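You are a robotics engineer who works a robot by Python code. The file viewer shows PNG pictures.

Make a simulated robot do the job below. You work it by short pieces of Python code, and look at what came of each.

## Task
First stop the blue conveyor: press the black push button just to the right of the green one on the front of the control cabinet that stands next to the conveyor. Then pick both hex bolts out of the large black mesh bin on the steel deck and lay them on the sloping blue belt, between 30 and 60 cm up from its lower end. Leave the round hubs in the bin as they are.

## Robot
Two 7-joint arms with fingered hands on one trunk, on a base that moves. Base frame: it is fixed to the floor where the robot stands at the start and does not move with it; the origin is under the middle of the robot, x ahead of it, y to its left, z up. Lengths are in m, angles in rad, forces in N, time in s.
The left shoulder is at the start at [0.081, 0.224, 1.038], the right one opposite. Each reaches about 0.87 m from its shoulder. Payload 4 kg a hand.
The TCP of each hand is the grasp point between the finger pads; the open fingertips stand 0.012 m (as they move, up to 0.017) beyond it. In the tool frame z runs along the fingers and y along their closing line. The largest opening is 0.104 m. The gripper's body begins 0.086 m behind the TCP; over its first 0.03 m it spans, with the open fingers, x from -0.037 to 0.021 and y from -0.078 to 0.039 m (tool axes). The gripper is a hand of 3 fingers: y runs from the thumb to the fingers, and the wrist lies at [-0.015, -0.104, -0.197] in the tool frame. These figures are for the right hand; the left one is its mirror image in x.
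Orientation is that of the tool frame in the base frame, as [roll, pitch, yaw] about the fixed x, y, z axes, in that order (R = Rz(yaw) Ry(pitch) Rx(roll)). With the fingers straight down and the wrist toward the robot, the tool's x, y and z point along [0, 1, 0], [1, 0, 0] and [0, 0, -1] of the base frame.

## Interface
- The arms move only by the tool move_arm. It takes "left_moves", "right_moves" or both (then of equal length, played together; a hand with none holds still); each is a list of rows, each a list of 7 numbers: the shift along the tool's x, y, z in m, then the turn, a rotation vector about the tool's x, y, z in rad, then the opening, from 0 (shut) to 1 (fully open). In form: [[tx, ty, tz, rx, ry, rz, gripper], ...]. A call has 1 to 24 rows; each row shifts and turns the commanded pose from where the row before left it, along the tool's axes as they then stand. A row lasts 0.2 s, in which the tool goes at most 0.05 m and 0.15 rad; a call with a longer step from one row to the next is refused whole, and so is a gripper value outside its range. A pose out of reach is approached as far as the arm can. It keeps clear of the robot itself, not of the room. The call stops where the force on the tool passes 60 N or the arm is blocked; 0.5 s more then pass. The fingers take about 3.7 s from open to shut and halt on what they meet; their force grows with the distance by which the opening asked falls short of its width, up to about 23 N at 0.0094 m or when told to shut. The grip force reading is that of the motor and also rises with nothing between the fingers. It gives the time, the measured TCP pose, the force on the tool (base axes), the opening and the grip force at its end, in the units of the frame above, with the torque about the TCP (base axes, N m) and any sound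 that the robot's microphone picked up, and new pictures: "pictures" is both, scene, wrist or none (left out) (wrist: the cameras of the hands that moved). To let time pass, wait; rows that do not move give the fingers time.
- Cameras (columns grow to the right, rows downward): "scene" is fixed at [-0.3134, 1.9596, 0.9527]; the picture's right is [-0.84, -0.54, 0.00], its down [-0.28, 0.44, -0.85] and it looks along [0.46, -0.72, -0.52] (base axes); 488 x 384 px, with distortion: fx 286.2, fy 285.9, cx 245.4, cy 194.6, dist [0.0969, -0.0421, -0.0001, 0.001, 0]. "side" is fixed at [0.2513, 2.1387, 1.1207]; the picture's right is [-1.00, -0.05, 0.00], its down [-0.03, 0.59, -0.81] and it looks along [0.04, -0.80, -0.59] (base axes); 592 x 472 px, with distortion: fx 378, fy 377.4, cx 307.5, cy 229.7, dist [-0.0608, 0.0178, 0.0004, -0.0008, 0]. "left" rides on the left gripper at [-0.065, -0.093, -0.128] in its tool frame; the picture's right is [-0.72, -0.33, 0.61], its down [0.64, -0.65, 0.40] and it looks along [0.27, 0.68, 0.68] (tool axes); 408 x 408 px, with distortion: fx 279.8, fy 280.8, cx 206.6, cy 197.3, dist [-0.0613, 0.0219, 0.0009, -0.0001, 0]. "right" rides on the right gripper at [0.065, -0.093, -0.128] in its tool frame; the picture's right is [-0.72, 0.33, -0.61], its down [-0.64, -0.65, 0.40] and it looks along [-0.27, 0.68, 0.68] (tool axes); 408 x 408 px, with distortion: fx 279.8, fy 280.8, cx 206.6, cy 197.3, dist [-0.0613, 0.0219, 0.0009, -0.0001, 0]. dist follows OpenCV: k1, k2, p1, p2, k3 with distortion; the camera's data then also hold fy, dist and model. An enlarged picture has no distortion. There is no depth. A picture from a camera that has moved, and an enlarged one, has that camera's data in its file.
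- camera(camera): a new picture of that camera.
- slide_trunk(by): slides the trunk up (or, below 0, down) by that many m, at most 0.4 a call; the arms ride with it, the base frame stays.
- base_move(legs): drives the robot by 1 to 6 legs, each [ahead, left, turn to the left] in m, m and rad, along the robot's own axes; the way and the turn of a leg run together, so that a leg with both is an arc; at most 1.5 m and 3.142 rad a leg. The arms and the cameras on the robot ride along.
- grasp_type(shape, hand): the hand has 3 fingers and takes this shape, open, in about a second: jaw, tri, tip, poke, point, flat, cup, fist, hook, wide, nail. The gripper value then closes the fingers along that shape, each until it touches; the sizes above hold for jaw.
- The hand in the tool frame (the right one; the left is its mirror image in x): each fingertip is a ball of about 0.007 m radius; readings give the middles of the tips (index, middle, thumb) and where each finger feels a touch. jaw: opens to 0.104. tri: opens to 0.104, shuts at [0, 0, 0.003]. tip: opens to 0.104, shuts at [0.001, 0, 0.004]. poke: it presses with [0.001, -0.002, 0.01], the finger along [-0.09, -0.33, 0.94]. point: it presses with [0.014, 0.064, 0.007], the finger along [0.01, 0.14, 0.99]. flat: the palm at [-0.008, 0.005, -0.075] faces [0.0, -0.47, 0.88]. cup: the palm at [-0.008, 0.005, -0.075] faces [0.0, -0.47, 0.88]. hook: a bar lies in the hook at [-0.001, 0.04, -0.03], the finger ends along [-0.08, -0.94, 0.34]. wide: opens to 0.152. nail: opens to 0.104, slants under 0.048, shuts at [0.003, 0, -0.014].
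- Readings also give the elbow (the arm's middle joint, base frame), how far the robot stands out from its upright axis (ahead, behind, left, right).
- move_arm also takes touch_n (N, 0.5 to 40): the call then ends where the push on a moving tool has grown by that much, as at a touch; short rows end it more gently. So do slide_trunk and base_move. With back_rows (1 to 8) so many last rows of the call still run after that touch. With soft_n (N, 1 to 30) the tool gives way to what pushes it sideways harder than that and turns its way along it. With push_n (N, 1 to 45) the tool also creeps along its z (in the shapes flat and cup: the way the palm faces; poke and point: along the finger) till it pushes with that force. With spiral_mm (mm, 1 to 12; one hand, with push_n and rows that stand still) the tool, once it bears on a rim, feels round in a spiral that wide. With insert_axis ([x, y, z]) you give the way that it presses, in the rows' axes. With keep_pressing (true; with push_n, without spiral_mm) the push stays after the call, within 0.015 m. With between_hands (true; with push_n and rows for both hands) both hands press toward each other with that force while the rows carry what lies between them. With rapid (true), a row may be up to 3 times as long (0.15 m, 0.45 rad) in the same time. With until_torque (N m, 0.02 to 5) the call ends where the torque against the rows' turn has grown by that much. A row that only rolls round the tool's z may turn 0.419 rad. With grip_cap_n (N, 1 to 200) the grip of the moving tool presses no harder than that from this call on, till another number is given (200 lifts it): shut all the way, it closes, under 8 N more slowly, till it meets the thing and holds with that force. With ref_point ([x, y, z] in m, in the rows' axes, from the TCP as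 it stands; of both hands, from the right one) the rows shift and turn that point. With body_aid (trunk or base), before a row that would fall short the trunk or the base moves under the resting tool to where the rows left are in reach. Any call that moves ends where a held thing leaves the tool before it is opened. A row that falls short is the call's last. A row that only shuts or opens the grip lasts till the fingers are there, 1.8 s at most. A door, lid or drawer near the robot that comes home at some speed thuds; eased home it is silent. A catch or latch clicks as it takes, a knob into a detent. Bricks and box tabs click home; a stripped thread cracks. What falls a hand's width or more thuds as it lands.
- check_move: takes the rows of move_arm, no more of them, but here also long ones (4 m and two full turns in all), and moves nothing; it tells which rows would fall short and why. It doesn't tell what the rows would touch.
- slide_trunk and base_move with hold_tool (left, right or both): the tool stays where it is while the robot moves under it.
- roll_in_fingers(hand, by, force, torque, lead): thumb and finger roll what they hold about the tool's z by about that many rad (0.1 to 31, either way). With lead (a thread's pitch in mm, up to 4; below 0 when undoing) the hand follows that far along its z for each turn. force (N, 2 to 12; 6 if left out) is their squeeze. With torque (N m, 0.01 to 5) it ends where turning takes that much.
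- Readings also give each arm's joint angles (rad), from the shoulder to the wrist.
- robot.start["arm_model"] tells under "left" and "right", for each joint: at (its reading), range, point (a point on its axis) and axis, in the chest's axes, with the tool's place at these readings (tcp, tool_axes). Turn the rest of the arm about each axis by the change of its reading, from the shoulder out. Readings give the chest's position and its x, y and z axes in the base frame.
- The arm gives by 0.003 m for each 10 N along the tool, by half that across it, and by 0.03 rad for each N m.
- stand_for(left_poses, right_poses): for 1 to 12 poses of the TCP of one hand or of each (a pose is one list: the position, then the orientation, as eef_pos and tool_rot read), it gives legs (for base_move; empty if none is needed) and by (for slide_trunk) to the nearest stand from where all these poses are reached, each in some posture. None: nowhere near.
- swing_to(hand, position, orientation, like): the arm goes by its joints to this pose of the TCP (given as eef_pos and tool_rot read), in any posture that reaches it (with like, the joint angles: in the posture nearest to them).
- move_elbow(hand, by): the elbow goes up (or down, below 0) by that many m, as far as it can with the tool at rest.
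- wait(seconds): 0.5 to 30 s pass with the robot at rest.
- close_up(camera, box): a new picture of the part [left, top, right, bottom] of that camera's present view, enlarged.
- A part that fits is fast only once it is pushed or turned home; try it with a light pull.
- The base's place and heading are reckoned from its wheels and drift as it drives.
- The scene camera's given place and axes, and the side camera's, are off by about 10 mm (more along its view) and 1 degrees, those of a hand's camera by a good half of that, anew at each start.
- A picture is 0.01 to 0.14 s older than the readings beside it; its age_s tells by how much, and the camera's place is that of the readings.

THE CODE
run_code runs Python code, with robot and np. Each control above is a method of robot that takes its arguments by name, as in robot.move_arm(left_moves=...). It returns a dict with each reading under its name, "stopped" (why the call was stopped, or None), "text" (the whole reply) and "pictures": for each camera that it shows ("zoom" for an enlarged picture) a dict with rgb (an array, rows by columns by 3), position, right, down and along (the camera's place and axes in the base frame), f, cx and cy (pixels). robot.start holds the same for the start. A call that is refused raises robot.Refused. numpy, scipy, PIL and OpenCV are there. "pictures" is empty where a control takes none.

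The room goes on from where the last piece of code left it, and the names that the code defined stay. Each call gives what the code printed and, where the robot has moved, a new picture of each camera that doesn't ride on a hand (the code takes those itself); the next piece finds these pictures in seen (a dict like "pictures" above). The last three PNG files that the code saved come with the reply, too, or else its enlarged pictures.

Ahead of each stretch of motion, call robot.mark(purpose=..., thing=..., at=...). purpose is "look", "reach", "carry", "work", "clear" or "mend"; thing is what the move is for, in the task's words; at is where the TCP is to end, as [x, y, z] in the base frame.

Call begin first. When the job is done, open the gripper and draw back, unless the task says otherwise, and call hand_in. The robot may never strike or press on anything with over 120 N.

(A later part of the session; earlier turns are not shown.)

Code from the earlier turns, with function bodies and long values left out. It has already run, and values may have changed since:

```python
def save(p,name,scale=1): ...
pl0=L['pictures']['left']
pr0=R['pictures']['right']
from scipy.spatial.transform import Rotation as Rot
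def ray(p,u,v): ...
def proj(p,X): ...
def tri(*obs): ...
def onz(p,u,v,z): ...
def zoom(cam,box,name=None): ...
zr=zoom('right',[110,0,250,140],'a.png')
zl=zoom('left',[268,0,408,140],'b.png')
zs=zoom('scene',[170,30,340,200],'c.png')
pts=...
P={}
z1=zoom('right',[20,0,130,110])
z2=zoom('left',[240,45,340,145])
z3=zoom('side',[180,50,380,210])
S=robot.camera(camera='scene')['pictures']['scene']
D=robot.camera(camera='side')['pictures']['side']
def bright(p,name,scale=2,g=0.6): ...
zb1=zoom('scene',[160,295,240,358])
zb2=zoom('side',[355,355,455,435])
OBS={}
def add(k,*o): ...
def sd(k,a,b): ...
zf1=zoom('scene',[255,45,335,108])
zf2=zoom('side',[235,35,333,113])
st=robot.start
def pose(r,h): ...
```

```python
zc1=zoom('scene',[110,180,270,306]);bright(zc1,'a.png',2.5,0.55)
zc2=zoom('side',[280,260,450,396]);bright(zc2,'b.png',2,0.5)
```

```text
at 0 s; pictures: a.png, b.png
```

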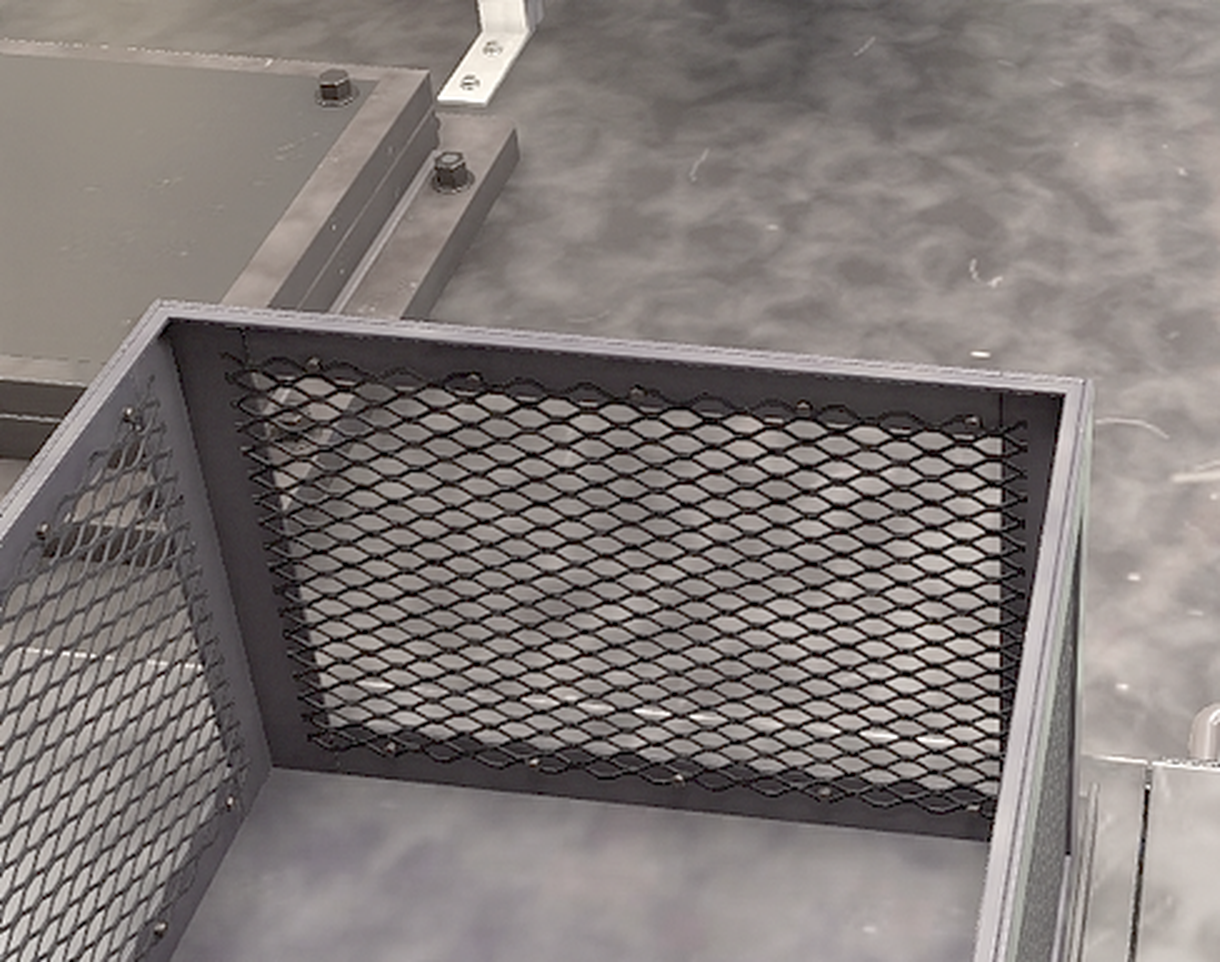

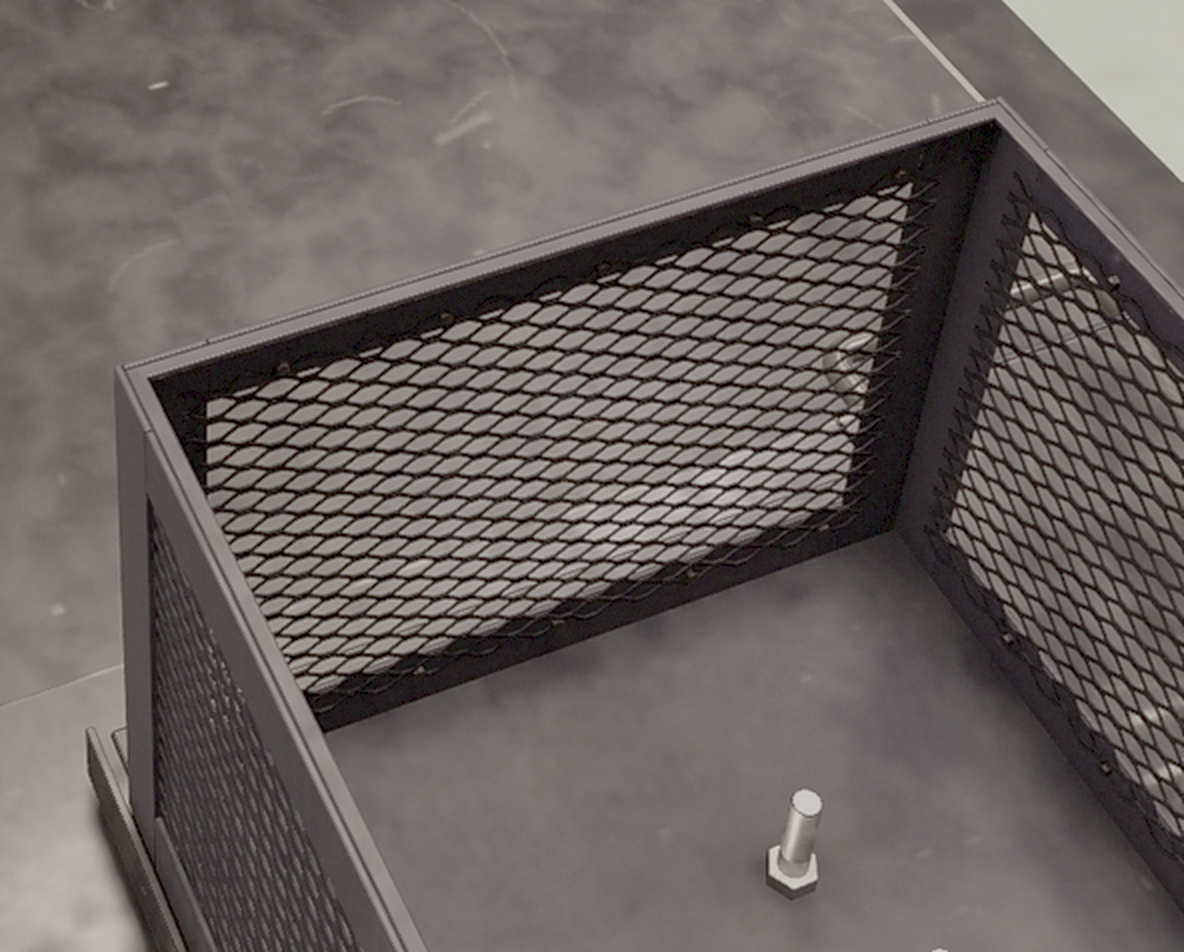

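```python
zd1=zoom('scene',[140,55,275,165]);bright(zd1,'a.png',2.5,0.7)
zd2=zoom('side',[170,85,325,210]);bright(zd2,'b.png',2,0.6)
```

```text
at 0 s; pictures: a.png, b.png
```

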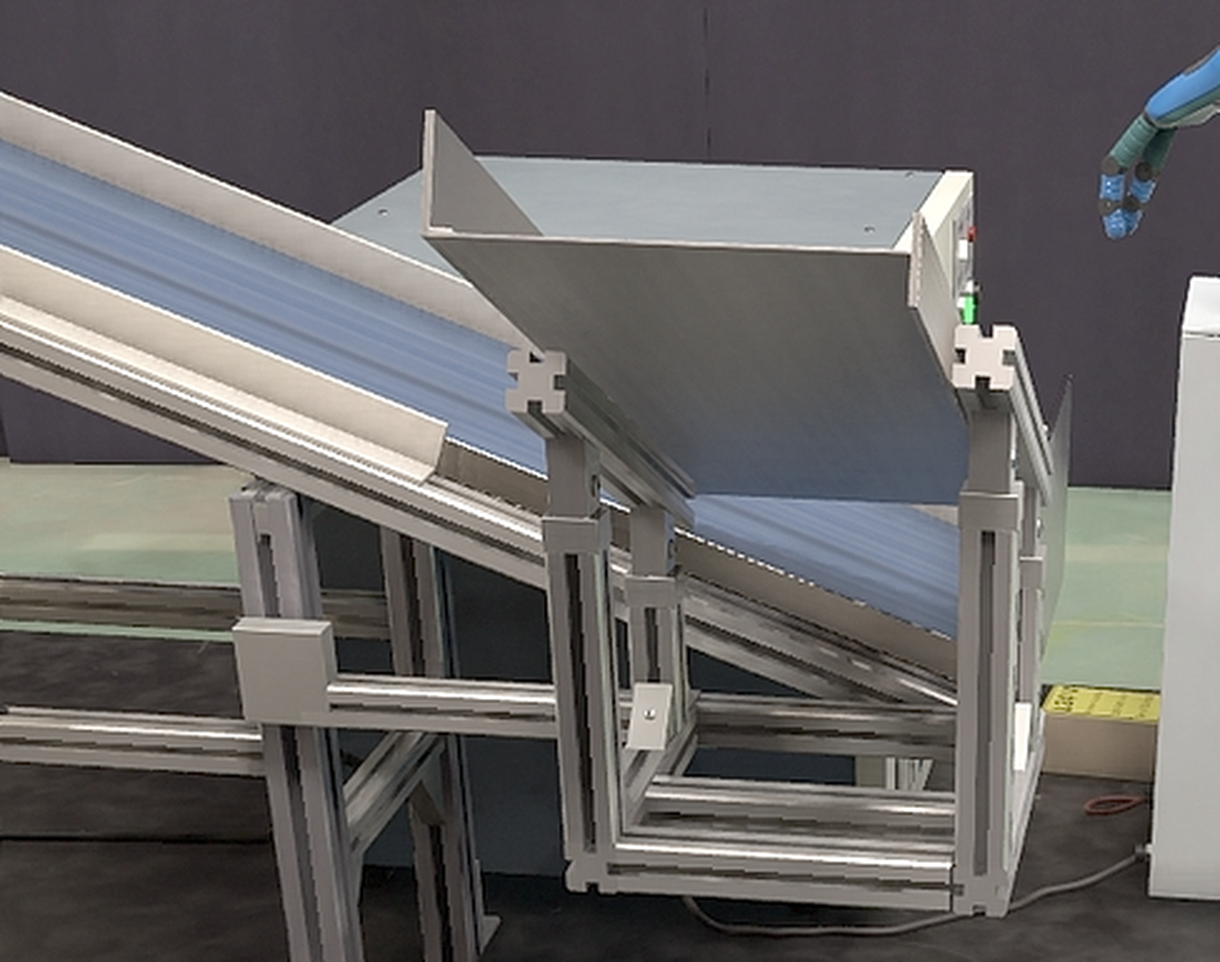

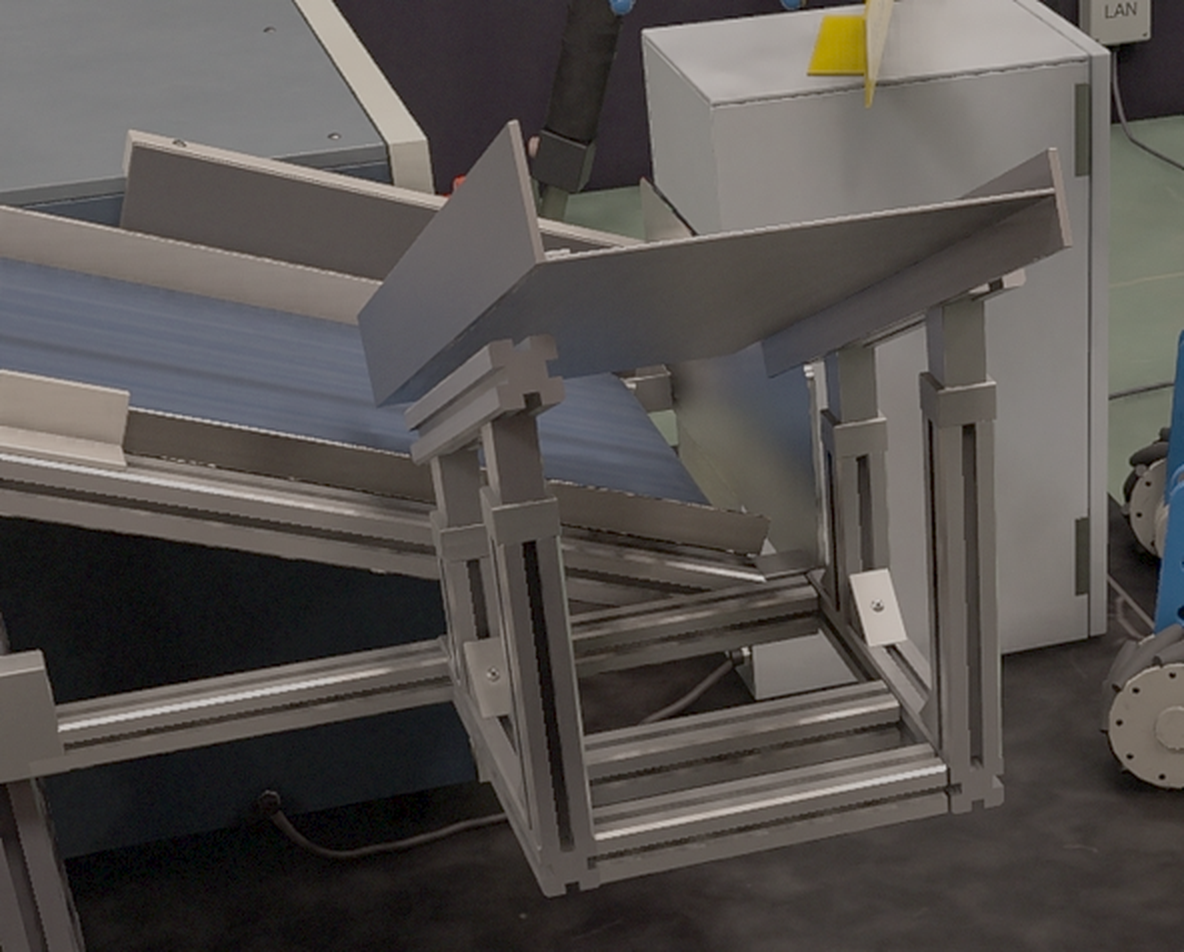

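```python
ze1=zoom('scene',[55,30,195,140]);bright(ze1,'a.png',2.5,0.7)
ze2=zoom('side',[0,65,190,216]);bright(ze2,'b.png',2,0.6)
zl2=zoom('left',[0,200,208,408]);bright(zl2,'c.png',2.5,0.7)
```

```text
at 0 s; pictures: a.png, b.png, c.png
```

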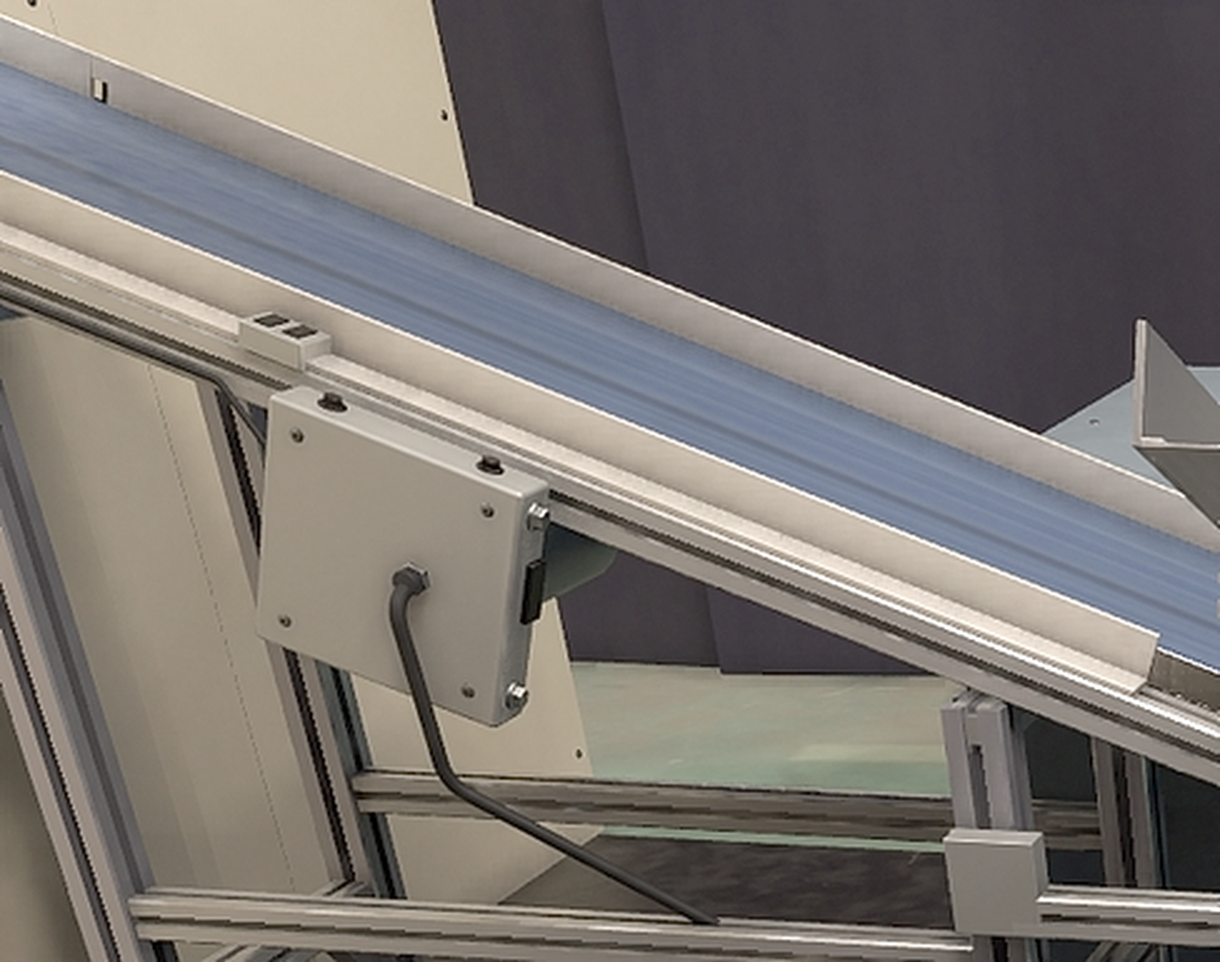

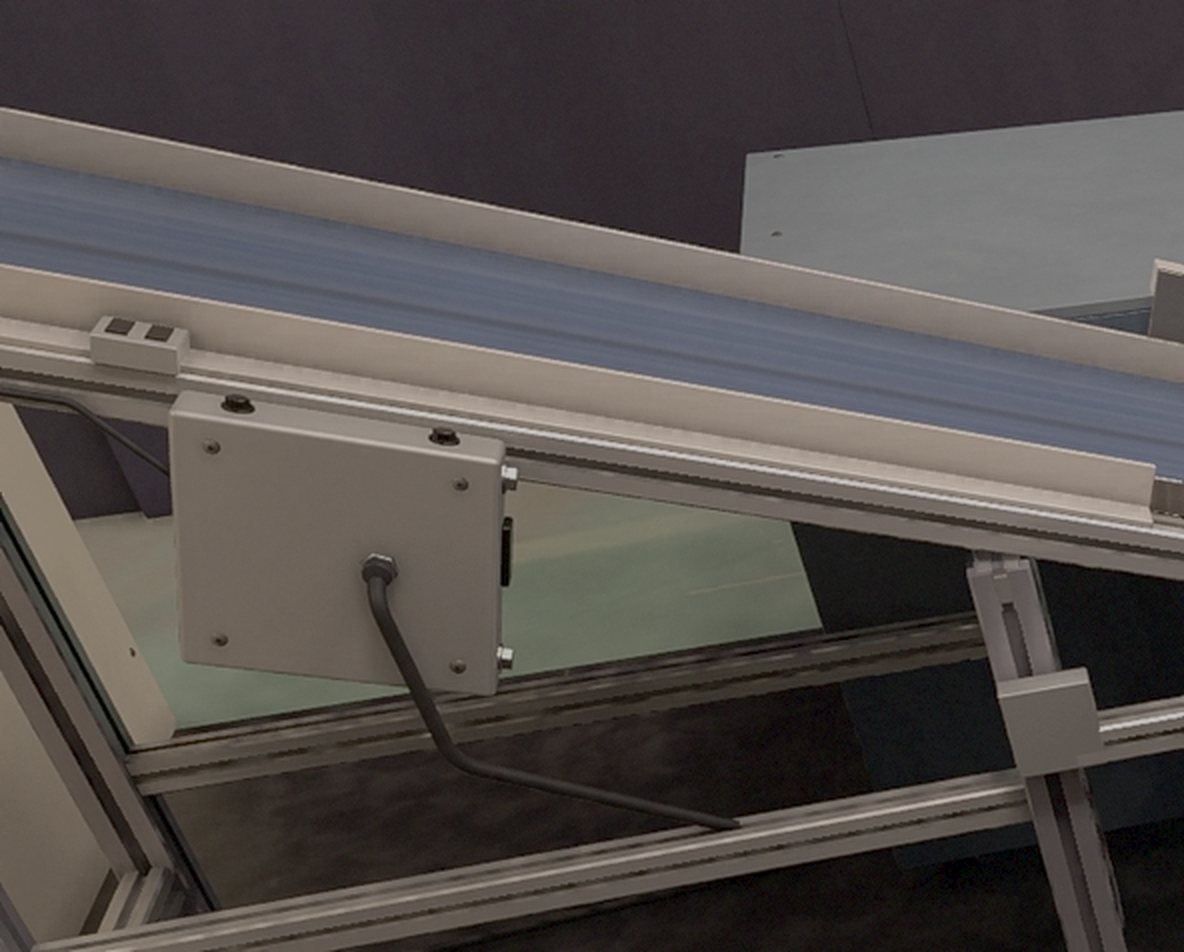

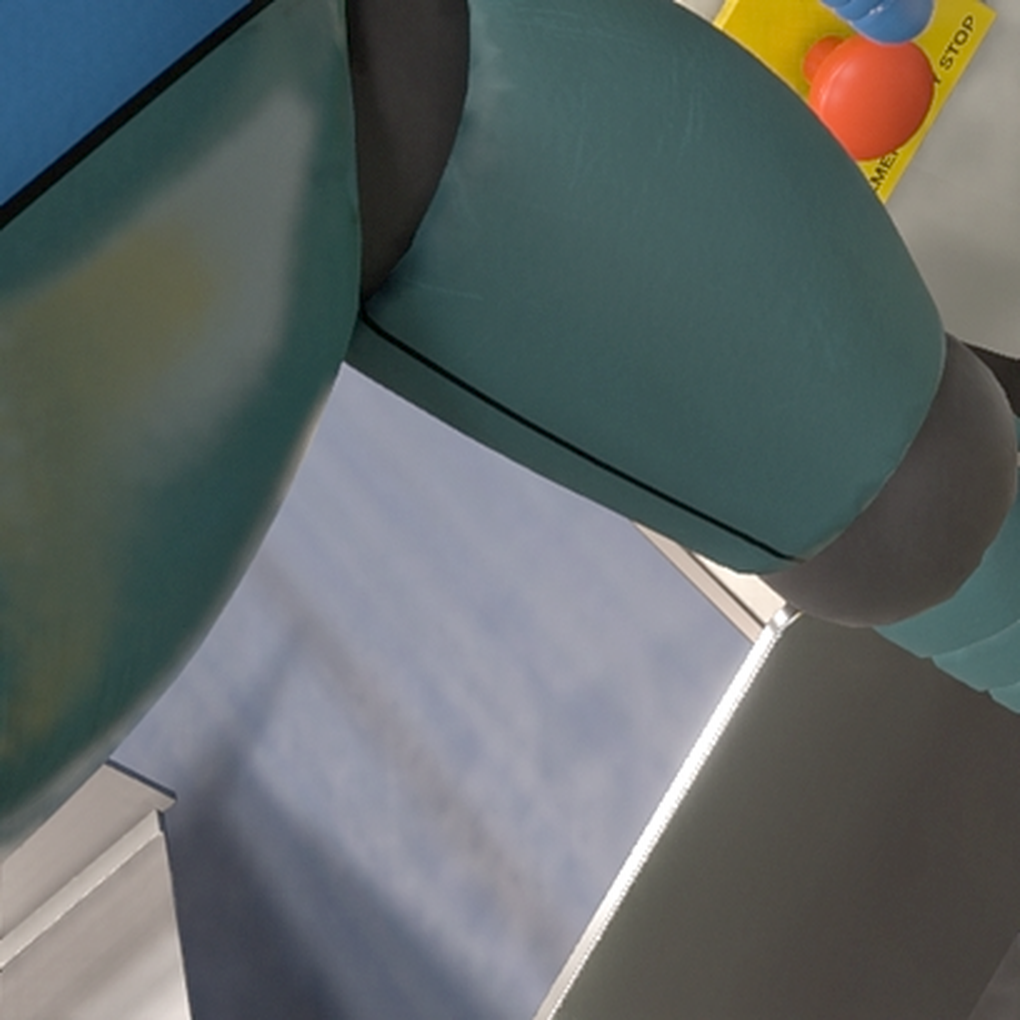

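```python
from scipy.optimize import least_squares
for p in (zs,S,zb1,zf1,zc1,zd1,ze1): p['cam']='scene'
for p in (z3,D,zb2,zf2,zc2,zd2,ze2): p['cam']='side'
for p in (pl0,zl,z2,zl2): p['cam']='left'
for p in (pr0,zr,z1): p['cam']='right'
def zoom(cam,box,name=None,scale=2,g=0.7):
    r=robot.close_up(camera=cam,box=[int(b) for b in box]);p=r['pictures']['zoom'];p['cam']=cam
    if name: bright(p,name,scale,g)
    return p
def shot(cam,name=None,scale=2,g=0.7):
    p=robot.camera(camera=cam)['pictures'][cam];p['cam']=cam
    if name: bright(p,name,scale,g)
    return p
def o(p,u,v,s): return (p,(u+.5)/s-.5,(v+.5)/s-.5)
B={};KN={}
def pair(k,p1,a,p2,b,s1=2.5,s2=2): B[k]=[o(p1,*a,s1),o(p2,*b,s2)]
for k,a,b,X in [('lm',(154,553),(201,608),(0.6469,0.1199,0.5662)),('lt',(406,577),(470,600),(0.5286,0.1083,0.568)),('ri',(701,478),(503,418),(0.5662,-0.3303,0.5451)),('rt',(926,501),(728,417),(0.4494,-0.3364,0.5456))]:
    pair(k,zf1,a,zf2,b);KN[k]=(np.array(X),0.0015)
for k,a,b in [('sign_tr',(741,506),(626,460)),('sign_bl',(490,763),(590,770)),('box_fl',(286,635),(235,650)),('box_nl',(270,732),(345,766)),('box_nr',(969,752),(970,683)),('box_fr',(932,661),(826,583)),('sign_foot',(450,714),(495,719))]: pair(k,zf1,a,zf2,b)
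B['box_nl'].append(o(pl0,541,545,2));B['box_fl'].append(o(pl0,771,140,2))
for k,a,b in [('bin_l',(168,318),(149,379)),('bin_r',(1064,394),(995,119)),('speck',(980,354),(157,86)),('w1',(314,362),(284,368)),('w5',(972,421),(901,175)),('lw2',(534,762),(420,671)),('lw3',(679,778),(557,622)),('lw4',(826,792),(692,574)),('lw5',(972,806),(824,528))]: pair(k,zc1,a,zc2,b)
for k,a,b in [('chute_tl',(430,110),(513,121)),('chute_c',(428,234),(540,262)),('prof',(537,380),(530,373)),('screw',(649,714),(492,674)),('rail_end',(447,424),(129,391)),('rail_endb',(423,483),(124,464)),('cab_s',(869,229),(269,29)),('prof_br',(982,897),(978,792)),('prof_bl',(590,874),(568,874)),('chute_tr',(918,213),(1053,149))]: pair(k,zd1,a,zd2,b)
B['cab_s'].append(o(pl0,379,99,2))
for k,a,b in [('bs1',(296,435),(211,447)),('bs2',(487,510),(461,485)),('bs3',(285,621),(220,640)),('bs4',(468,692),(458,666)),('cab_s2',(1094,422),(776,234)),('wall_s',(578,753),(132,652))]: pair(k,ze1,a,ze2,b)
B['cab_s2'].append(o(pl0,203,120,2))
for k,a,b in [('b1top',(497,194),(486,243)),('b2top',(461,487),(710,508)),('b1c',(520,343),(464,387)),('b2c',(465,642),(707,651))]: pair(k,zb1,a,zb2,b,2,2)
B.pop('b1c');B.pop('b2c')
for k,(a,b) in pts.items(): pair(k,zr,a,zl,b,1,1)
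for k,(a,b) in {'w_tr':((663,126),(443,177)),'w_br':((582,314),(547,362)),'w_bl':((128,39),(309,763)),'p_bl':((739,378),(624,182))}.items(): pair(k,z1,a,z2,b,2,2)
EQZ=[('bin_l','bin_r'),('w1','w5'),('lw2','lw5'),('b1top','b2top'),('box_fl','box_nl'),('box_fl','box_nr'),('box_fl','box_fr'),('cab_s','cab_s2'),('prof_br','prof_bl'),('w_br','w_bl'),('iso_tl','iso_tr')]
VERT=[('w_tr','w_br'),('green','reset'),('w5','lw5')]
CAMS=['scene','side','left','right']
COR={c:np.zeros(6) for c in CAMS}
def corr(p,c=None):
    c=COR[p['cam']] if c is None else c
    M=np.stack([p['right'],p['down'],p['along']],1)
    M2=M@Rot.from_rotvec(c[:3]).as_matrix()
    q=dict(p);q['position']=np.asarray(p['position'])+M@c[3:];q['right'],q['down'],q['along']=M2.T
    return q
def ctri(*obs): return tri(*[(corr(p),u,v) for p,u,v in obs])
def nrm(p,u,v):
    _,r=ray(p,u,v);M=np.stack([p['right'],p['down'],p['along']],1);c=np.linalg.solve(M,r);return c[:2]/c[2]
def bundle(verbose=True):
    keys=list(B)
    X0=[KN[k][0] if k in KN else ctri(*B[k])[0] for k in keys]
    ob=[(i,p,nrm(p,u,v),np.stack([p['right'],p['down'],p['along']],1)) for i,k in enumerate(keys) for p,u,v in B[k]]
    I=np.array([a[0] for a in ob]);CI=np.array([CAMS.index(a[1]['cam']) for a in ob]);N=np.array([a[2] for a in ob]);M=np.array([a[3] for a in ob]);PO=np.array([a[1]['position'] for a in ob]);W=np.array([a[1]['f']/0.8 for a in ob])
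    def res(x):
        C=x[:24].reshape(4,6);X=x[24:].reshape(-1,3)
        Rc=Rot.from_rotvec(C[:,:3]).as_matrix()
        c=np.einsum('nji,nj->ni',M,X[I]-PO)-C[CI,3:]
        c=np.einsum('nji,nj->ni',Rc[CI],c)
        r=[((c[:,:2]/c[:,2:]-N)*W[:,None]).ravel()]
        sg=np.array([[.013]*3+[.008,.008,.015]]*2+[[.008]*3+[.004,.004,.006]]*2)
        r.append((C/sg).ravel())
        for k,(Xk,s) in KN.items(): r.append((X[keys.index(k)]-Xk)/s)
        r.append([(X[keys.index(a)][2]-X[keys.index(b)][2])/0.001 for a,b in EQZ])
        for a,b in VERT: r.append((X[keys.index(a)][:2]-X[keys.index(b)][:2])/0.001)
        return np.concatenate(r)
    sol=least_squares(res,np.concatenate([np.concatenate([COR[c] for c in CAMS]),np.ravel(X0)]),loss='soft_l1',f_scale=2,x_scale='jac')
    for i,c in enumerate(CAMS): COR[c]=sol.x[6*i:6*i+6];print(c,np.degrees(COR[c][:3]),COR[c][3:])
    X=sol.x[24:].reshape(-1,3);r=res(sol.x)[:2*len(ob)].reshape(-1,2)
    for i,k in enumerate(keys):
        P[k]=X[i]
        if verbose or np.abs(r[I==i]).max()>2: print(k,X[i],np.round(np.linalg.norm(r[I==i],axis=1),1))
    print(sol.cost)
bundle()
```

```text
scene [-0.2038  1.4028 -0.0134] [-0.0014  0.0021 -0.0035]
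side [ 0.072  -0.0057  0.2578] [0.0051 0.0035 0.0048]
left [-0.6513 -0.2248  0.379 ] [-0.0005 -0.0003  0.0006]
right [0.0958 0.3709 0.3399] [ 0.002  -0.0013 -0.0043]
lm [0.6466 0.1193 0.5675] [0.3 0.5]
lt [0.5287 0.1081 0.5689] [0.5 0.7]
ri [ 0.5668 -0.3299  0.5441] [0.3 0.2]
rt [ 0.449  -0.3361  0.5441] [0.2 0.3]
sign_tr [ 0.4869 -0.1774  0.5603] [0.3 0.3]
sign_bl [0.4772 0.1194 0.4992] [0.2 0.2]
box_fl [ 0.6688 -0.0658  0.4979] [1.2 0.3 0.2]
box_nl [0.5896 0.108  0.4964] [0.8 0.2 0.3]
box_nr [ 0.3112 -0.0251  0.498 ] [0.1 0. ]
box_fr [ 0.3895 -0.1961  0.4978] [0.3 0.3]
sign_foot [0.5281 0.0508 0.501 ] [0.2 0.1]
bin_l [0.291  1.5669 0.455 ] [0.8 0.4]
bin_r [-0.0116  1.4294  0.4552] [0.3 0.4]
speck [0.3314 0.9438 0.0083] [0.2 0.1]
w1 [0.2467 1.542  0.4352] [0.8 0.6]
w5 [0.021  1.4394 0.4352] [0.1 0.1]
lw2 [0.1898 1.5164 0.2308] [0.3 0.2]
lw3 [0.1342 1.4894 0.2286] [0.1 0. ]
lw4 [0.0775 1.4637 0.229 ] [0.3 0.2]
lw5 [0.0209 1.4395 0.2311] [0.6 0.5]
chute_tl [0.511  1.0383 0.7725] [0.2 0.1]
chute_c [0.5021 1.0571 0.7238] [0.6 0.4]
prof [0.5385 0.9461 0.6332] [0.7 0.5]
screw [0.6264 0.7556 0.3811] [0. 0.]
rail_end [0.8201 0.701  0.5195] [0.3 0.2]
rail_endb [0.8208 0.7274 0.4885] [0.9 0.6]
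cab_s [0.9254 0.0368 0.5248] [0.3 0.1 0.1]
prof_br [0.3535 0.8091 0.3444] [0.6 0.5]
prof_bl [0.5599 0.9033 0.3444] [0. 0.]
chute_tr [0.3044 0.9625 0.74  ] [0.2 0.1]
bs1 [1.2529 0.9789 0.636 ] [0. 0.]
bs2 [1.1496 0.9324 0.5959] [0.4 0.3]
bs3 [1.2891 0.9951 0.5225] [0. 0.]
bs4 [1.1874 0.9473 0.4828] [0.4 0.3]
cab_s2 [1.3111 0.2132 0.5245] [0.1 0.5 0.2]
wall_s [2.0942 0.221  0.1059] [0.3 0.2]
b1top [0.0511 1.583  0.2553] [0. 0.]
b2top [0.0129 1.6426 0.2553] [0.3 0.3]
green [ 0.9271 -0.1462  0.4315] [0.4 0.4]
reset [ 0.9269 -0.1462  0.3675] [0.3 0.2]
panel_bl [ 0.9234 -0.1112  0.332 ] [0.1 0.1]
iso_tl [ 0.93   -0.1252  0.2976] [1.6 0.9]
iso_tr [ 0.9722 -0.2218  0.2991] [1.  0.7]
w_tr [ 0.9065 -0.0738  0.3815] [0.4 0.3]
w_br [ 0.9064 -0.074   0.3226] [0.8 0.7]
w_bl [0.8603 0.024  0.3231] [0.4 0.5]
p_bl [ 0.923  -0.1112  0.332 ] [0.3 0.2]
17.320138638013965
at 0 s; pictures: none, as the robot has not moved
```

```python
TH=np.radians(24.5);RZ=Rot.from_euler('z',TH).as_matrix()
def room(X): return RZ.T@np.asarray(X,float)
def base(U): return RZ@np.asarray(U,float)
for k in B: print(k,room(P[k]))
print()
for k in ['plate_bolt1','plate_bolt2','plate_bolt3','plate_c','foot1','foot2','wheelFL','wheelRL','estop','b1head','b2head']:
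    X,e=ctri(*OBS[k]);print(k,X,room(X),e)
def onplane(ob,axis,val):
    p,u,v=ob;o_,r=ray(corr(p),u,v);o_=room(o_);r=room(r);return o_+r*(val-o_[axis])/r[axis]
ug=room(P['green'])[0]
print('stop',onplane((zr,238,132),0,ug), 'green',onplane((zr,147,65),0,ug),'sel',onplane((zr,187,196),0,ug),'alarm',onplane((zr,286,62),0,ug))
print('cab top right',onplane((zr,398,52),0,ug+0.012))
print('cab bot right',onplane(o(pr0,263,305,2),0,ug+0.012))
print('24V',onplane(o(pr0,100,290,2),2,0.08),onplane(o(pr0,115,412,2),2,0.01))
print('handle',onplane(o(S,805,838,3),2,0.1),onplane(o(S,938,850,3),2,0.1))
for z in (0.01,0.05,0.1,0.15): print(z,'deck edge',onplane(o(S,1015,858,3),2,z),onplane(o(S,1088,1150,3),2,z),onplane(o(D,1165,746,2.5),2,z),onplane(o(D,1478,1075,2.5),2,z))
a=zoom('scene',[240,245,400,372],'a.png',2.5,0.6);zg1=a
zg2=zoom('side',[420,250,592,388],'b.png',2,0.5)
zg3=zoom('side',[60,240,330,456],'c.png',2,0.5)
```

```text
lm [ 0.6379 -0.1596  0.5675]
lt [ 0.5259 -0.1209  0.5689]
ri [ 0.379  -0.5352  0.5441]
rt [ 0.2692 -0.4921  0.5441]
sign_tr [ 0.3695 -0.3633  0.5603]
sign_bl [ 0.4837 -0.0892  0.4992]
box_fl [ 0.5813 -0.3372  0.4979]
box_nl [ 0.5813 -0.1462  0.4964]
box_nr [ 0.2728 -0.1519  0.498 ]
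box_fr [ 0.2731 -0.34    0.4978]
sign_foot [ 0.5016 -0.1727  0.501 ]
bin_l [0.9146 1.3051 0.455 ]
bin_r [0.5822 1.3055 0.4552]
speck [0.6929 0.7214 0.0083]
w1 [0.864  1.3008 0.4352]
w5 [0.616  1.3011 0.4352]
lw2 [0.8016 1.3011 0.2308]
lw3 [0.7397 1.2996 0.2286]
lw4 [0.6775 1.2998 0.229 ]
lw5 [0.616  1.3012 0.2311]
chute_tl [0.8956 0.7329 0.7725]
chute_c [0.8953 0.7537 0.7238]
prof [0.8823 0.6376 0.6332]
screw [0.8833 0.4278 0.3811]
rail_end [1.037  0.2978 0.5195]
rail_endb [1.0485 0.3216 0.4885]
cab_s [ 0.8573 -0.3503  0.5248]
prof_br [0.6573 0.5897 0.3444]
prof_bl [0.8841 0.5898 0.3444]
chute_tr [0.6762 0.7496 0.74  ]
bs1 [1.5461 0.3712 0.636 ]
bs2 [1.4327 0.3717 0.5959]
bs3 [1.5857 0.3709 0.5225]
bs4 [1.4733 0.3697 0.4828]
cab_s2 [ 1.2815 -0.3497  0.5245]
wall_s [ 1.9973 -0.6674  0.1059]
b1top [0.703  1.4192 0.2553]
b2top [0.6929 1.4894 0.2553]
green [ 0.783  -0.5174  0.4315]
reset [ 0.7829 -0.5174  0.3675]
panel_bl [ 0.7941 -0.4841  0.332 ]
iso_tl [ 0.7943 -0.4996  0.2976]
iso_tr [ 0.7927 -0.605   0.2991]
w_tr [ 0.7942 -0.4431  0.3815]
w_br [ 0.7941 -0.4433  0.3226]
w_bl [ 0.7928 -0.3349  0.3231]
p_bl [ 0.7938 -0.4839  0.332 ]

plate_bolt1 [1.0867 1.1714 0.1242] [1.4746 0.6152 0.1242] [0.0012, 0.0012]
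plate_bolt2 [0.8237 1.0428 0.1199] [1.182  0.6073 0.1199] [0.0006, 0.0006]
plate_bolt3 [0.973  1.433  0.1165] [1.4797 0.9005 0.1165] [0.0008, 0.0008]
plate_c [1.0303 1.555  0.0341] [1.5823 0.9877 0.0341] [0.001, 0.001]
foot1 [0.8684 0.8832 0.0134] [1.1565 0.4436 0.0134] [0.0035, 0.0035]
foot2 [1.4487 1.1648 0.0192] [1.8013 0.4592 0.0192] [0.0008, 0.0008]
wheelFL [0.2491 0.2252 0.0713] [0.32   0.1016 0.0713] [0.0007, 0.0007]
wheelRL [-0.2385  0.2263  0.0641] [-0.1232  0.3049  0.0641] [0.0011, 0.0011]
estop [ 0.1177 -0.0494  0.3589] [ 0.0866 -0.0938  0.3589] [0.0016, 0.0016]
b1head [0.0506 1.5831 0.2142] [0.7025 1.4196 0.2142] [0.0, 0.0]
b2head [0.0125 1.6428 0.2141] [0.6926 1.4897 0.2141] [0.0003, 0.0003]
stop [ 0.783  -0.5865  0.4316] green [ 0.783  -0.5174  0.4313] sel [ 0.783  -0.5844  0.3713] alarm [ 0.783  -0.5847  0.4856]
cab top right [ 0.795  -0.6407  0.5289]
cab bot right [ 0.795  -0.6395  0.0542]
24V [ 0.6984 -0.4355  0.08  ] [ 0.5888 -0.4963  0.01  ]
handle [0.5223 1.1457 0.1   ] [0.3567 1.1415 0.1   ]
0.01 deck edge [0.2359 1.0582 0.01  ] [0.2242 1.4187 0.01  ] [0.1438 1.1079 0.01  ] [0.1534 1.6746 0.01  ]
0.05 deck edge [0.2483 1.0946 0.05  ] [0.2371 1.4398 0.05  ] [0.1788 1.1344 0.05  ] [0.1881 1.6807 0.05  ]
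0.1 deck edge [0.2638 1.1402 0.1   ] [0.2533 1.4663 0.1   ] [0.2225 1.1677 0.1   ] [0.2313 1.6883 0.1   ]
0.15 deck edge [0.2793 1.1858 0.15  ] [0.2694 1.4927 0.15  ] [0.2662 1.2009 0.15  ] [0.2746 1.6959 0.15  ]
at 0 s; pictures: a.png, b.png, c.png
```

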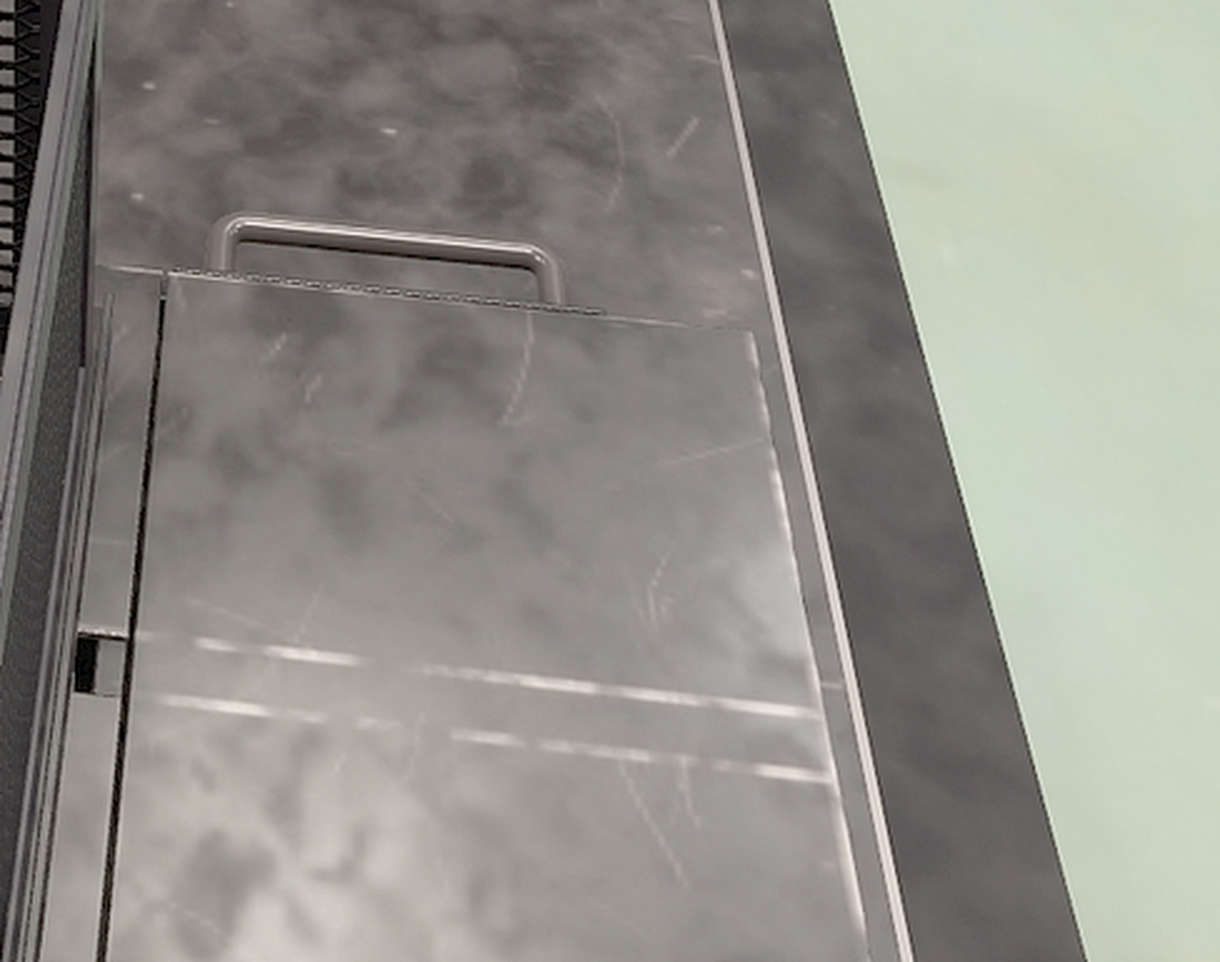

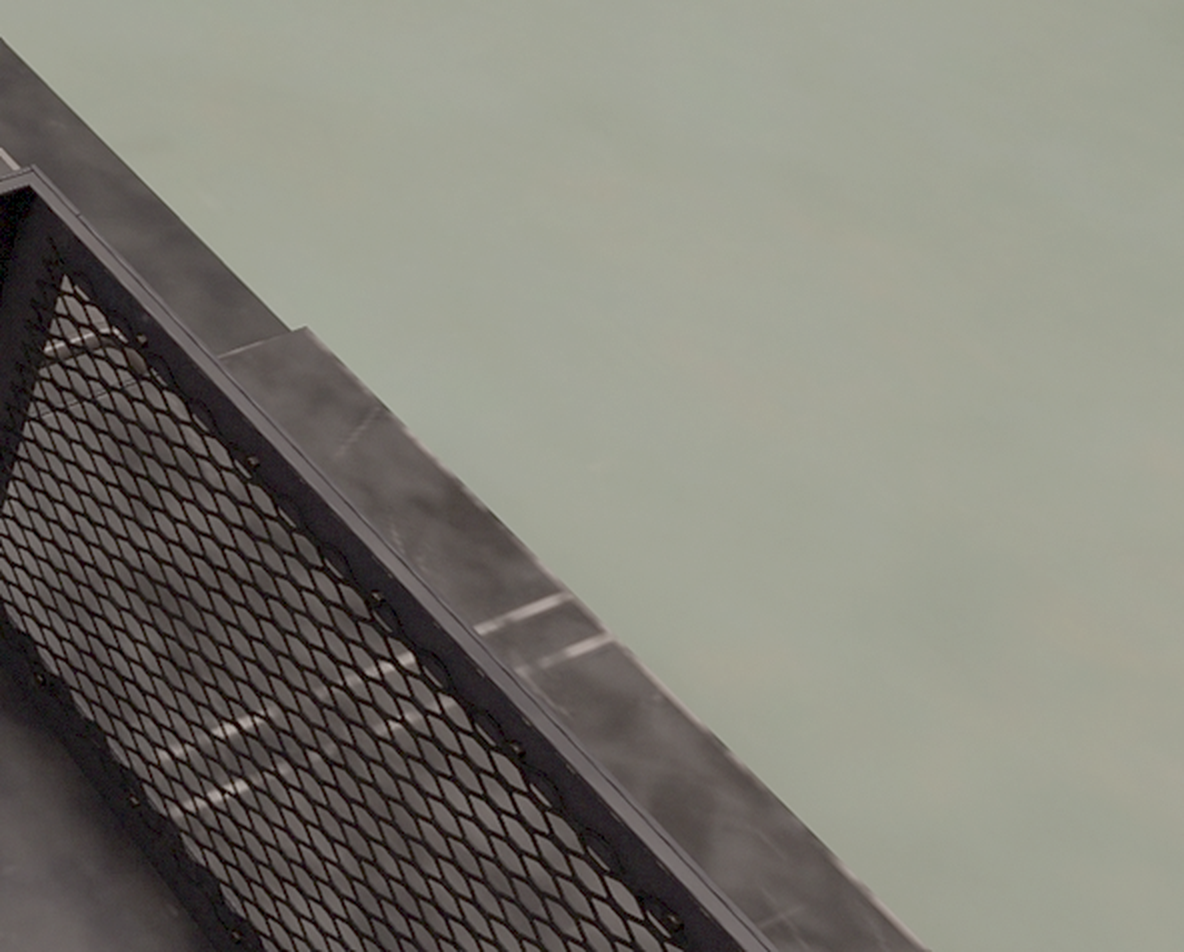

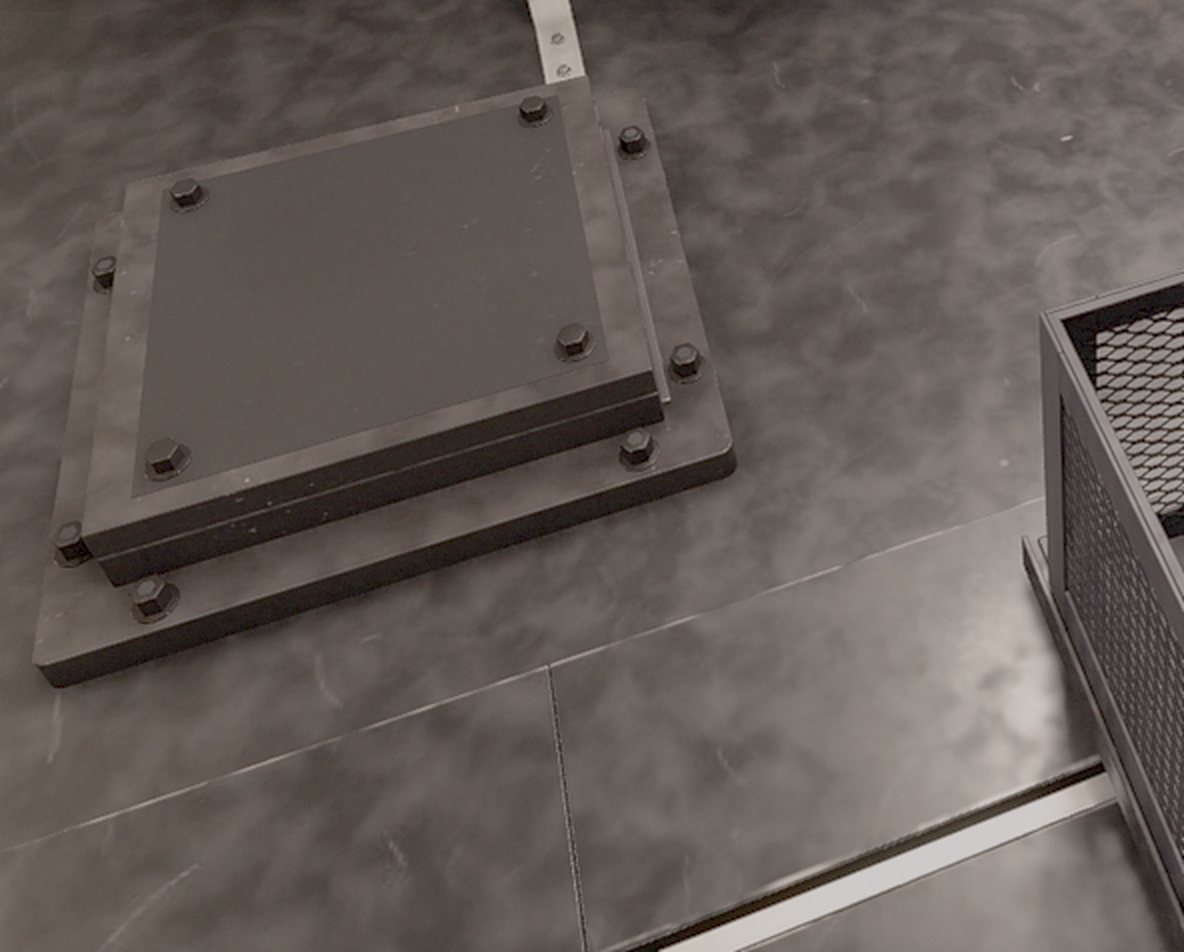

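```python
def rt(name,*ob):
    X,e=ctri(*ob);print(name,room(X),e);return room(X)
rt('deck corner',o(zg1,752,330,2.5),o(zg2,305,327,2))
rt('deck scratch',o(zg1,820,716,2.5),o(zg2,568,595,2))
# near rail top line on plane v=0.298
for nm,ob in [('near rail',o(ze1,0,171,2.5)),('near rail',o(ze1,1158,634,2.5)),('near rail',o(ze2,0,264,2)),('near rail',o(ze2,1154,464,2)),('low rail',o(zd2,130,409,2)),('low rail end',o(zd2,770,517,2)),('low rail end b',o(zd2,762,553,2))]:
    print(nm,onplane(ob,1,0.298))
def plane_of(ob1,ob2):
    o1,r1=ray(corr(ob1[0]),*ob1[1:]);o2,r2=ray(corr(ob2[0]),*ob2[1:]);n=np.cross(room(r1),room(r2));n/=np.linalg.norm(n);return n,n@room(o1)
def line2(a,b,us):
    n1,d1=plane_of(*a);n2,d2=plane_of(*b)
    for u in us: print('  ',np.linalg.solve(np.array([n1,n2,[1,0,0]]),[d1,d2,u]))
print('far rail top');line2((o(ze1,0,17,2.5),o(ze1,1180,494,2.5)),(o(ze2,0,107,2),o(ze2,1184,344,2)),[1.0,1.2,1.5])
for v in (0.0,0.03,0.06,0.09):
    print(v,'far rail top',onplane(o(ze1,1180,494,2.5),1,v),onplane(o(ze2,1184,344,2),1,v),onplane(o(ze2,0,107,2),1,v))
    print(v,'far belt edge',onplane(o(ze1,0,66,2.5),1,v),onplane(o(ze1,1215,549,2.5),1,v),onplane(o(ze2,1184,384,2),1,v),onplane(o(ze2,0,157,2),1,v))
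    print('   side board',onplane(o(zd2,130,131,2),1,v),onplane(o(zd2,640,240,2),1,v),'endplate',onplane(o(zd2,642,179,2),1,v),onplane(o(zd1,1070,375,2.5),1,v),'belt end',onplane(o(zd2,615,376,2),1,v))
print('chute low',onplane(o(zd2,358,316,2),0,0.895),onplane(o(zd2,378,405,2),0,0.895),onplane(o(zd1,693,495,2.5),0,0.895))
rt('endplate',o(zd2,642,179,2),o(zd1,1070,375,2.5))
```

```text
deck corner [0.2897 1.2186 0.1765] [0.0004, 0.0004]
deck scratch [0.2909 1.3976 0.1753] [0.0001, 0.0001]
near rail [1.7453 0.298  0.7695]
near rail [1.0376 0.298  0.5196]
near rail [1.6251 0.298  0.7272]
near rail [1.0376 0.298  0.52  ]
low rail [1.0383 0.298  0.5098]
low rail end [0.6826 0.298  0.385 ]
low rail end b [0.6892 0.298  0.3624]
far rail top
   [1.     0.0694 0.5278]
   [1.2    0.0943 0.6061]
   [1.5    0.1315 0.7237]
0.0 far rail top [1.1052 0.     0.5426] [0.9819 0.     0.4999] [1.6836 0.     0.7479]
0.0 far belt edge [1.9454 0.     0.8038] [1.0819 0.     0.5043] [0.9878 0.     0.4677] [1.6963 0.     0.7181]
   side board [0.991  0.     0.5681] [0.6775 0.     0.4582] endplate [0.6724 0.     0.4987] [0.6582 0.     0.4952] belt end [0.7036 0.     0.3667]
0.03 far rail top [1.0962 0.03   0.549 ] [0.984  0.03   0.5099] [1.6742 0.03   0.7539]
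0.03 far belt edge [1.9232 0.03   0.8062] [1.0732 0.03   0.5113] [0.9898 0.03   0.4783] [1.6868 0.03   0.7246]
   side board [0.9929 0.03   0.577 ] [0.6845 0.03   0.4689] endplate [0.6795 0.03   0.5087] [0.6562 0.03   0.5023] belt end [0.7102 0.03   0.3789]
0.06 far rail top [1.0872 0.06   0.5555] [0.9861 0.06   0.5199] [1.6649 0.06   0.7599]
0.06 far belt edge [1.901  0.06   0.8085] [1.0646 0.06   0.5183] [0.9918 0.06   0.4888] [1.6772 0.06   0.731 ]
   side board [0.9948 0.06   0.5859] [0.6916 0.06   0.4796] endplate [0.6866 0.06   0.5187] [0.6542 0.06   0.5095] belt end [0.7168 0.06   0.391 ]
0.09 far rail top [1.0782 0.09   0.5619] [0.9881 0.09   0.5299] [1.6556 0.09   0.7658]
0.09 far belt edge [1.8789 0.09   0.8108] [1.0559 0.09   0.5254] [0.9938 0.09   0.4994] [1.6677 0.09   0.7375]
   side board [0.9968 0.09   0.5948] [0.6986 0.09   0.4903] endplate [0.6938 0.09   0.5288] [0.6521 0.09   0.5167] belt end [0.7234 0.09   0.4032]
chute low [0.895  0.188  0.5028] [0.895  0.2165 0.4585] [0.895  0.2199 0.4582]
endplate [ 0.6615 -0.0455  0.4839] [0.0004, 0.0004]
at 0 s; pictures: none, as the robot has not moved
```

```python
AM=robot.start['arm_model']
def fk(h,q):
    m=AM[h];Rm=np.eye(3);t=np.zeros(3);pts=[]
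    for i in range(7):
        p=np.array(m['point'][i]);a=np.array(m['axis'][i]);a=a/np.linalg.norm(a)
        pts.append(Rm@p+t)
        Ri=Rot.from_rotvec(a*(q[i]-m['at'][i])).as_matrix()
        t=Rm@(p-Ri@p)+t;Rm=Rm@Ri
    return Rm@np.array(m['tcp'])+t,Rm@np.array(m['tool_axes']).T,np.array(pts)
C=np.array(st['chest axes']).T;cp=np.array(st['chest position'])
for h in('left','right'):
    p,Rm,ps=fk(h,st[h+'_joint angles']);print(cp+C@p,st[h+'_eef_pos'],cp+p,'\n',C@Rm,'\n',(cp+ps@C.T))
    print(np.linalg.norm(ps[3]-ps[1]),np.linalg.norm(ps[5]-ps[3]),Rm.T@(ps[5]-p))
for nm,ob in [('chest wheel',o(D,935,263,2.5)),('chest wheel2',o(D,1070,248,2.5)),('curtain',o(D,820,246,2.5)),('curtain r',o(pr0,600,590,2)),('curtain r',o(pr0,648,812,2))]: print(nm,onplane(ob,2,0))
rt('tripod ring',o(zf1,1012,855,2.5),o(zf2,838,538,2))
rt('tripod tube',o(zf1,770,172,2.5),o(zf2,285,45,2))
rt('lan',o(S,1063,304,3),o(D,793,211,2.5))
zh1=zoom('scene',[285,60,445,205],'a.png',2.5,0.7)
zh2=zoom('side',[290,60,450,200],'b.png',2,0.6)
zh3=zoom('side',[220,0,450,180],'c.png',2,0.5)
```

```text
[0.5909 0.1139 0.5645] [0.5876, 0.1089, 0.5703] [0.5874 0.1083 0.5586] 
 [[-0.0007  1.     -0.0053]
 [ 0.9999  0.0007 -0.0136]
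 [-0.0136 -0.0053 -0.9999]] 
 [[0.0691 0.1547 1.0345]
 [0.0804 0.2237 1.0377]
 [0.1307 0.2715 0.9714]
 [0.2671 0.3595 0.8141]
 [0.3479 0.2972 0.7834]
 [0.4875 0.1316 0.7621]
 [0.5204 0.131  0.7181]]
0.3213651169314835 0.3213450033602242 [ 0.0151 -0.1044 -0.1973]
[ 0.5128 -0.3305  0.5463] [0.5085, -0.3361, 0.548] [ 0.5091 -0.3363  0.5462] 
 [[ 0.0012  1.     -0.0048]
 [ 0.9999 -0.0012 -0.0095]
 [-0.0095 -0.0049 -1.    ]] 
 [[ 0.0691 -0.1553  1.0345]
 [ 0.0711 -0.2253  1.0346]
 [ 0.0789 -0.3003  0.9752]
 [ 0.1238 -0.4655  0.8276]
 [ 0.2197 -0.4411  0.7875]
 [ 0.4093 -0.3436  0.7441]
 [ 0.4421 -0.344   0.7   ]]
0.3213777362897664 0.321404929371716 [-0.0151 -0.1045 -0.1972]
chest wheel [-0.7243 -1.1455  0.    ]
chest wheel2 [-1.3072 -1.1205  0.    ]
curtain [-0.4143 -1.4869  0.    ]
curtain r [ 0.4958 -1.4366  0.    ]
curtain r [ 0.1209 -1.4721  0.    ]
tripod ring [ 0.1896 -0.5442  0.4112] [0.0504, 0.0504]
tripod tube [ 0.3185 -1.1554  0.6225] [0.0029, 0.0029]
lan [-0.2599 -1.3923  0.1703] [0.0011, 0.0011]
at 0 s; pictures: a.png, b.png, c.png
```

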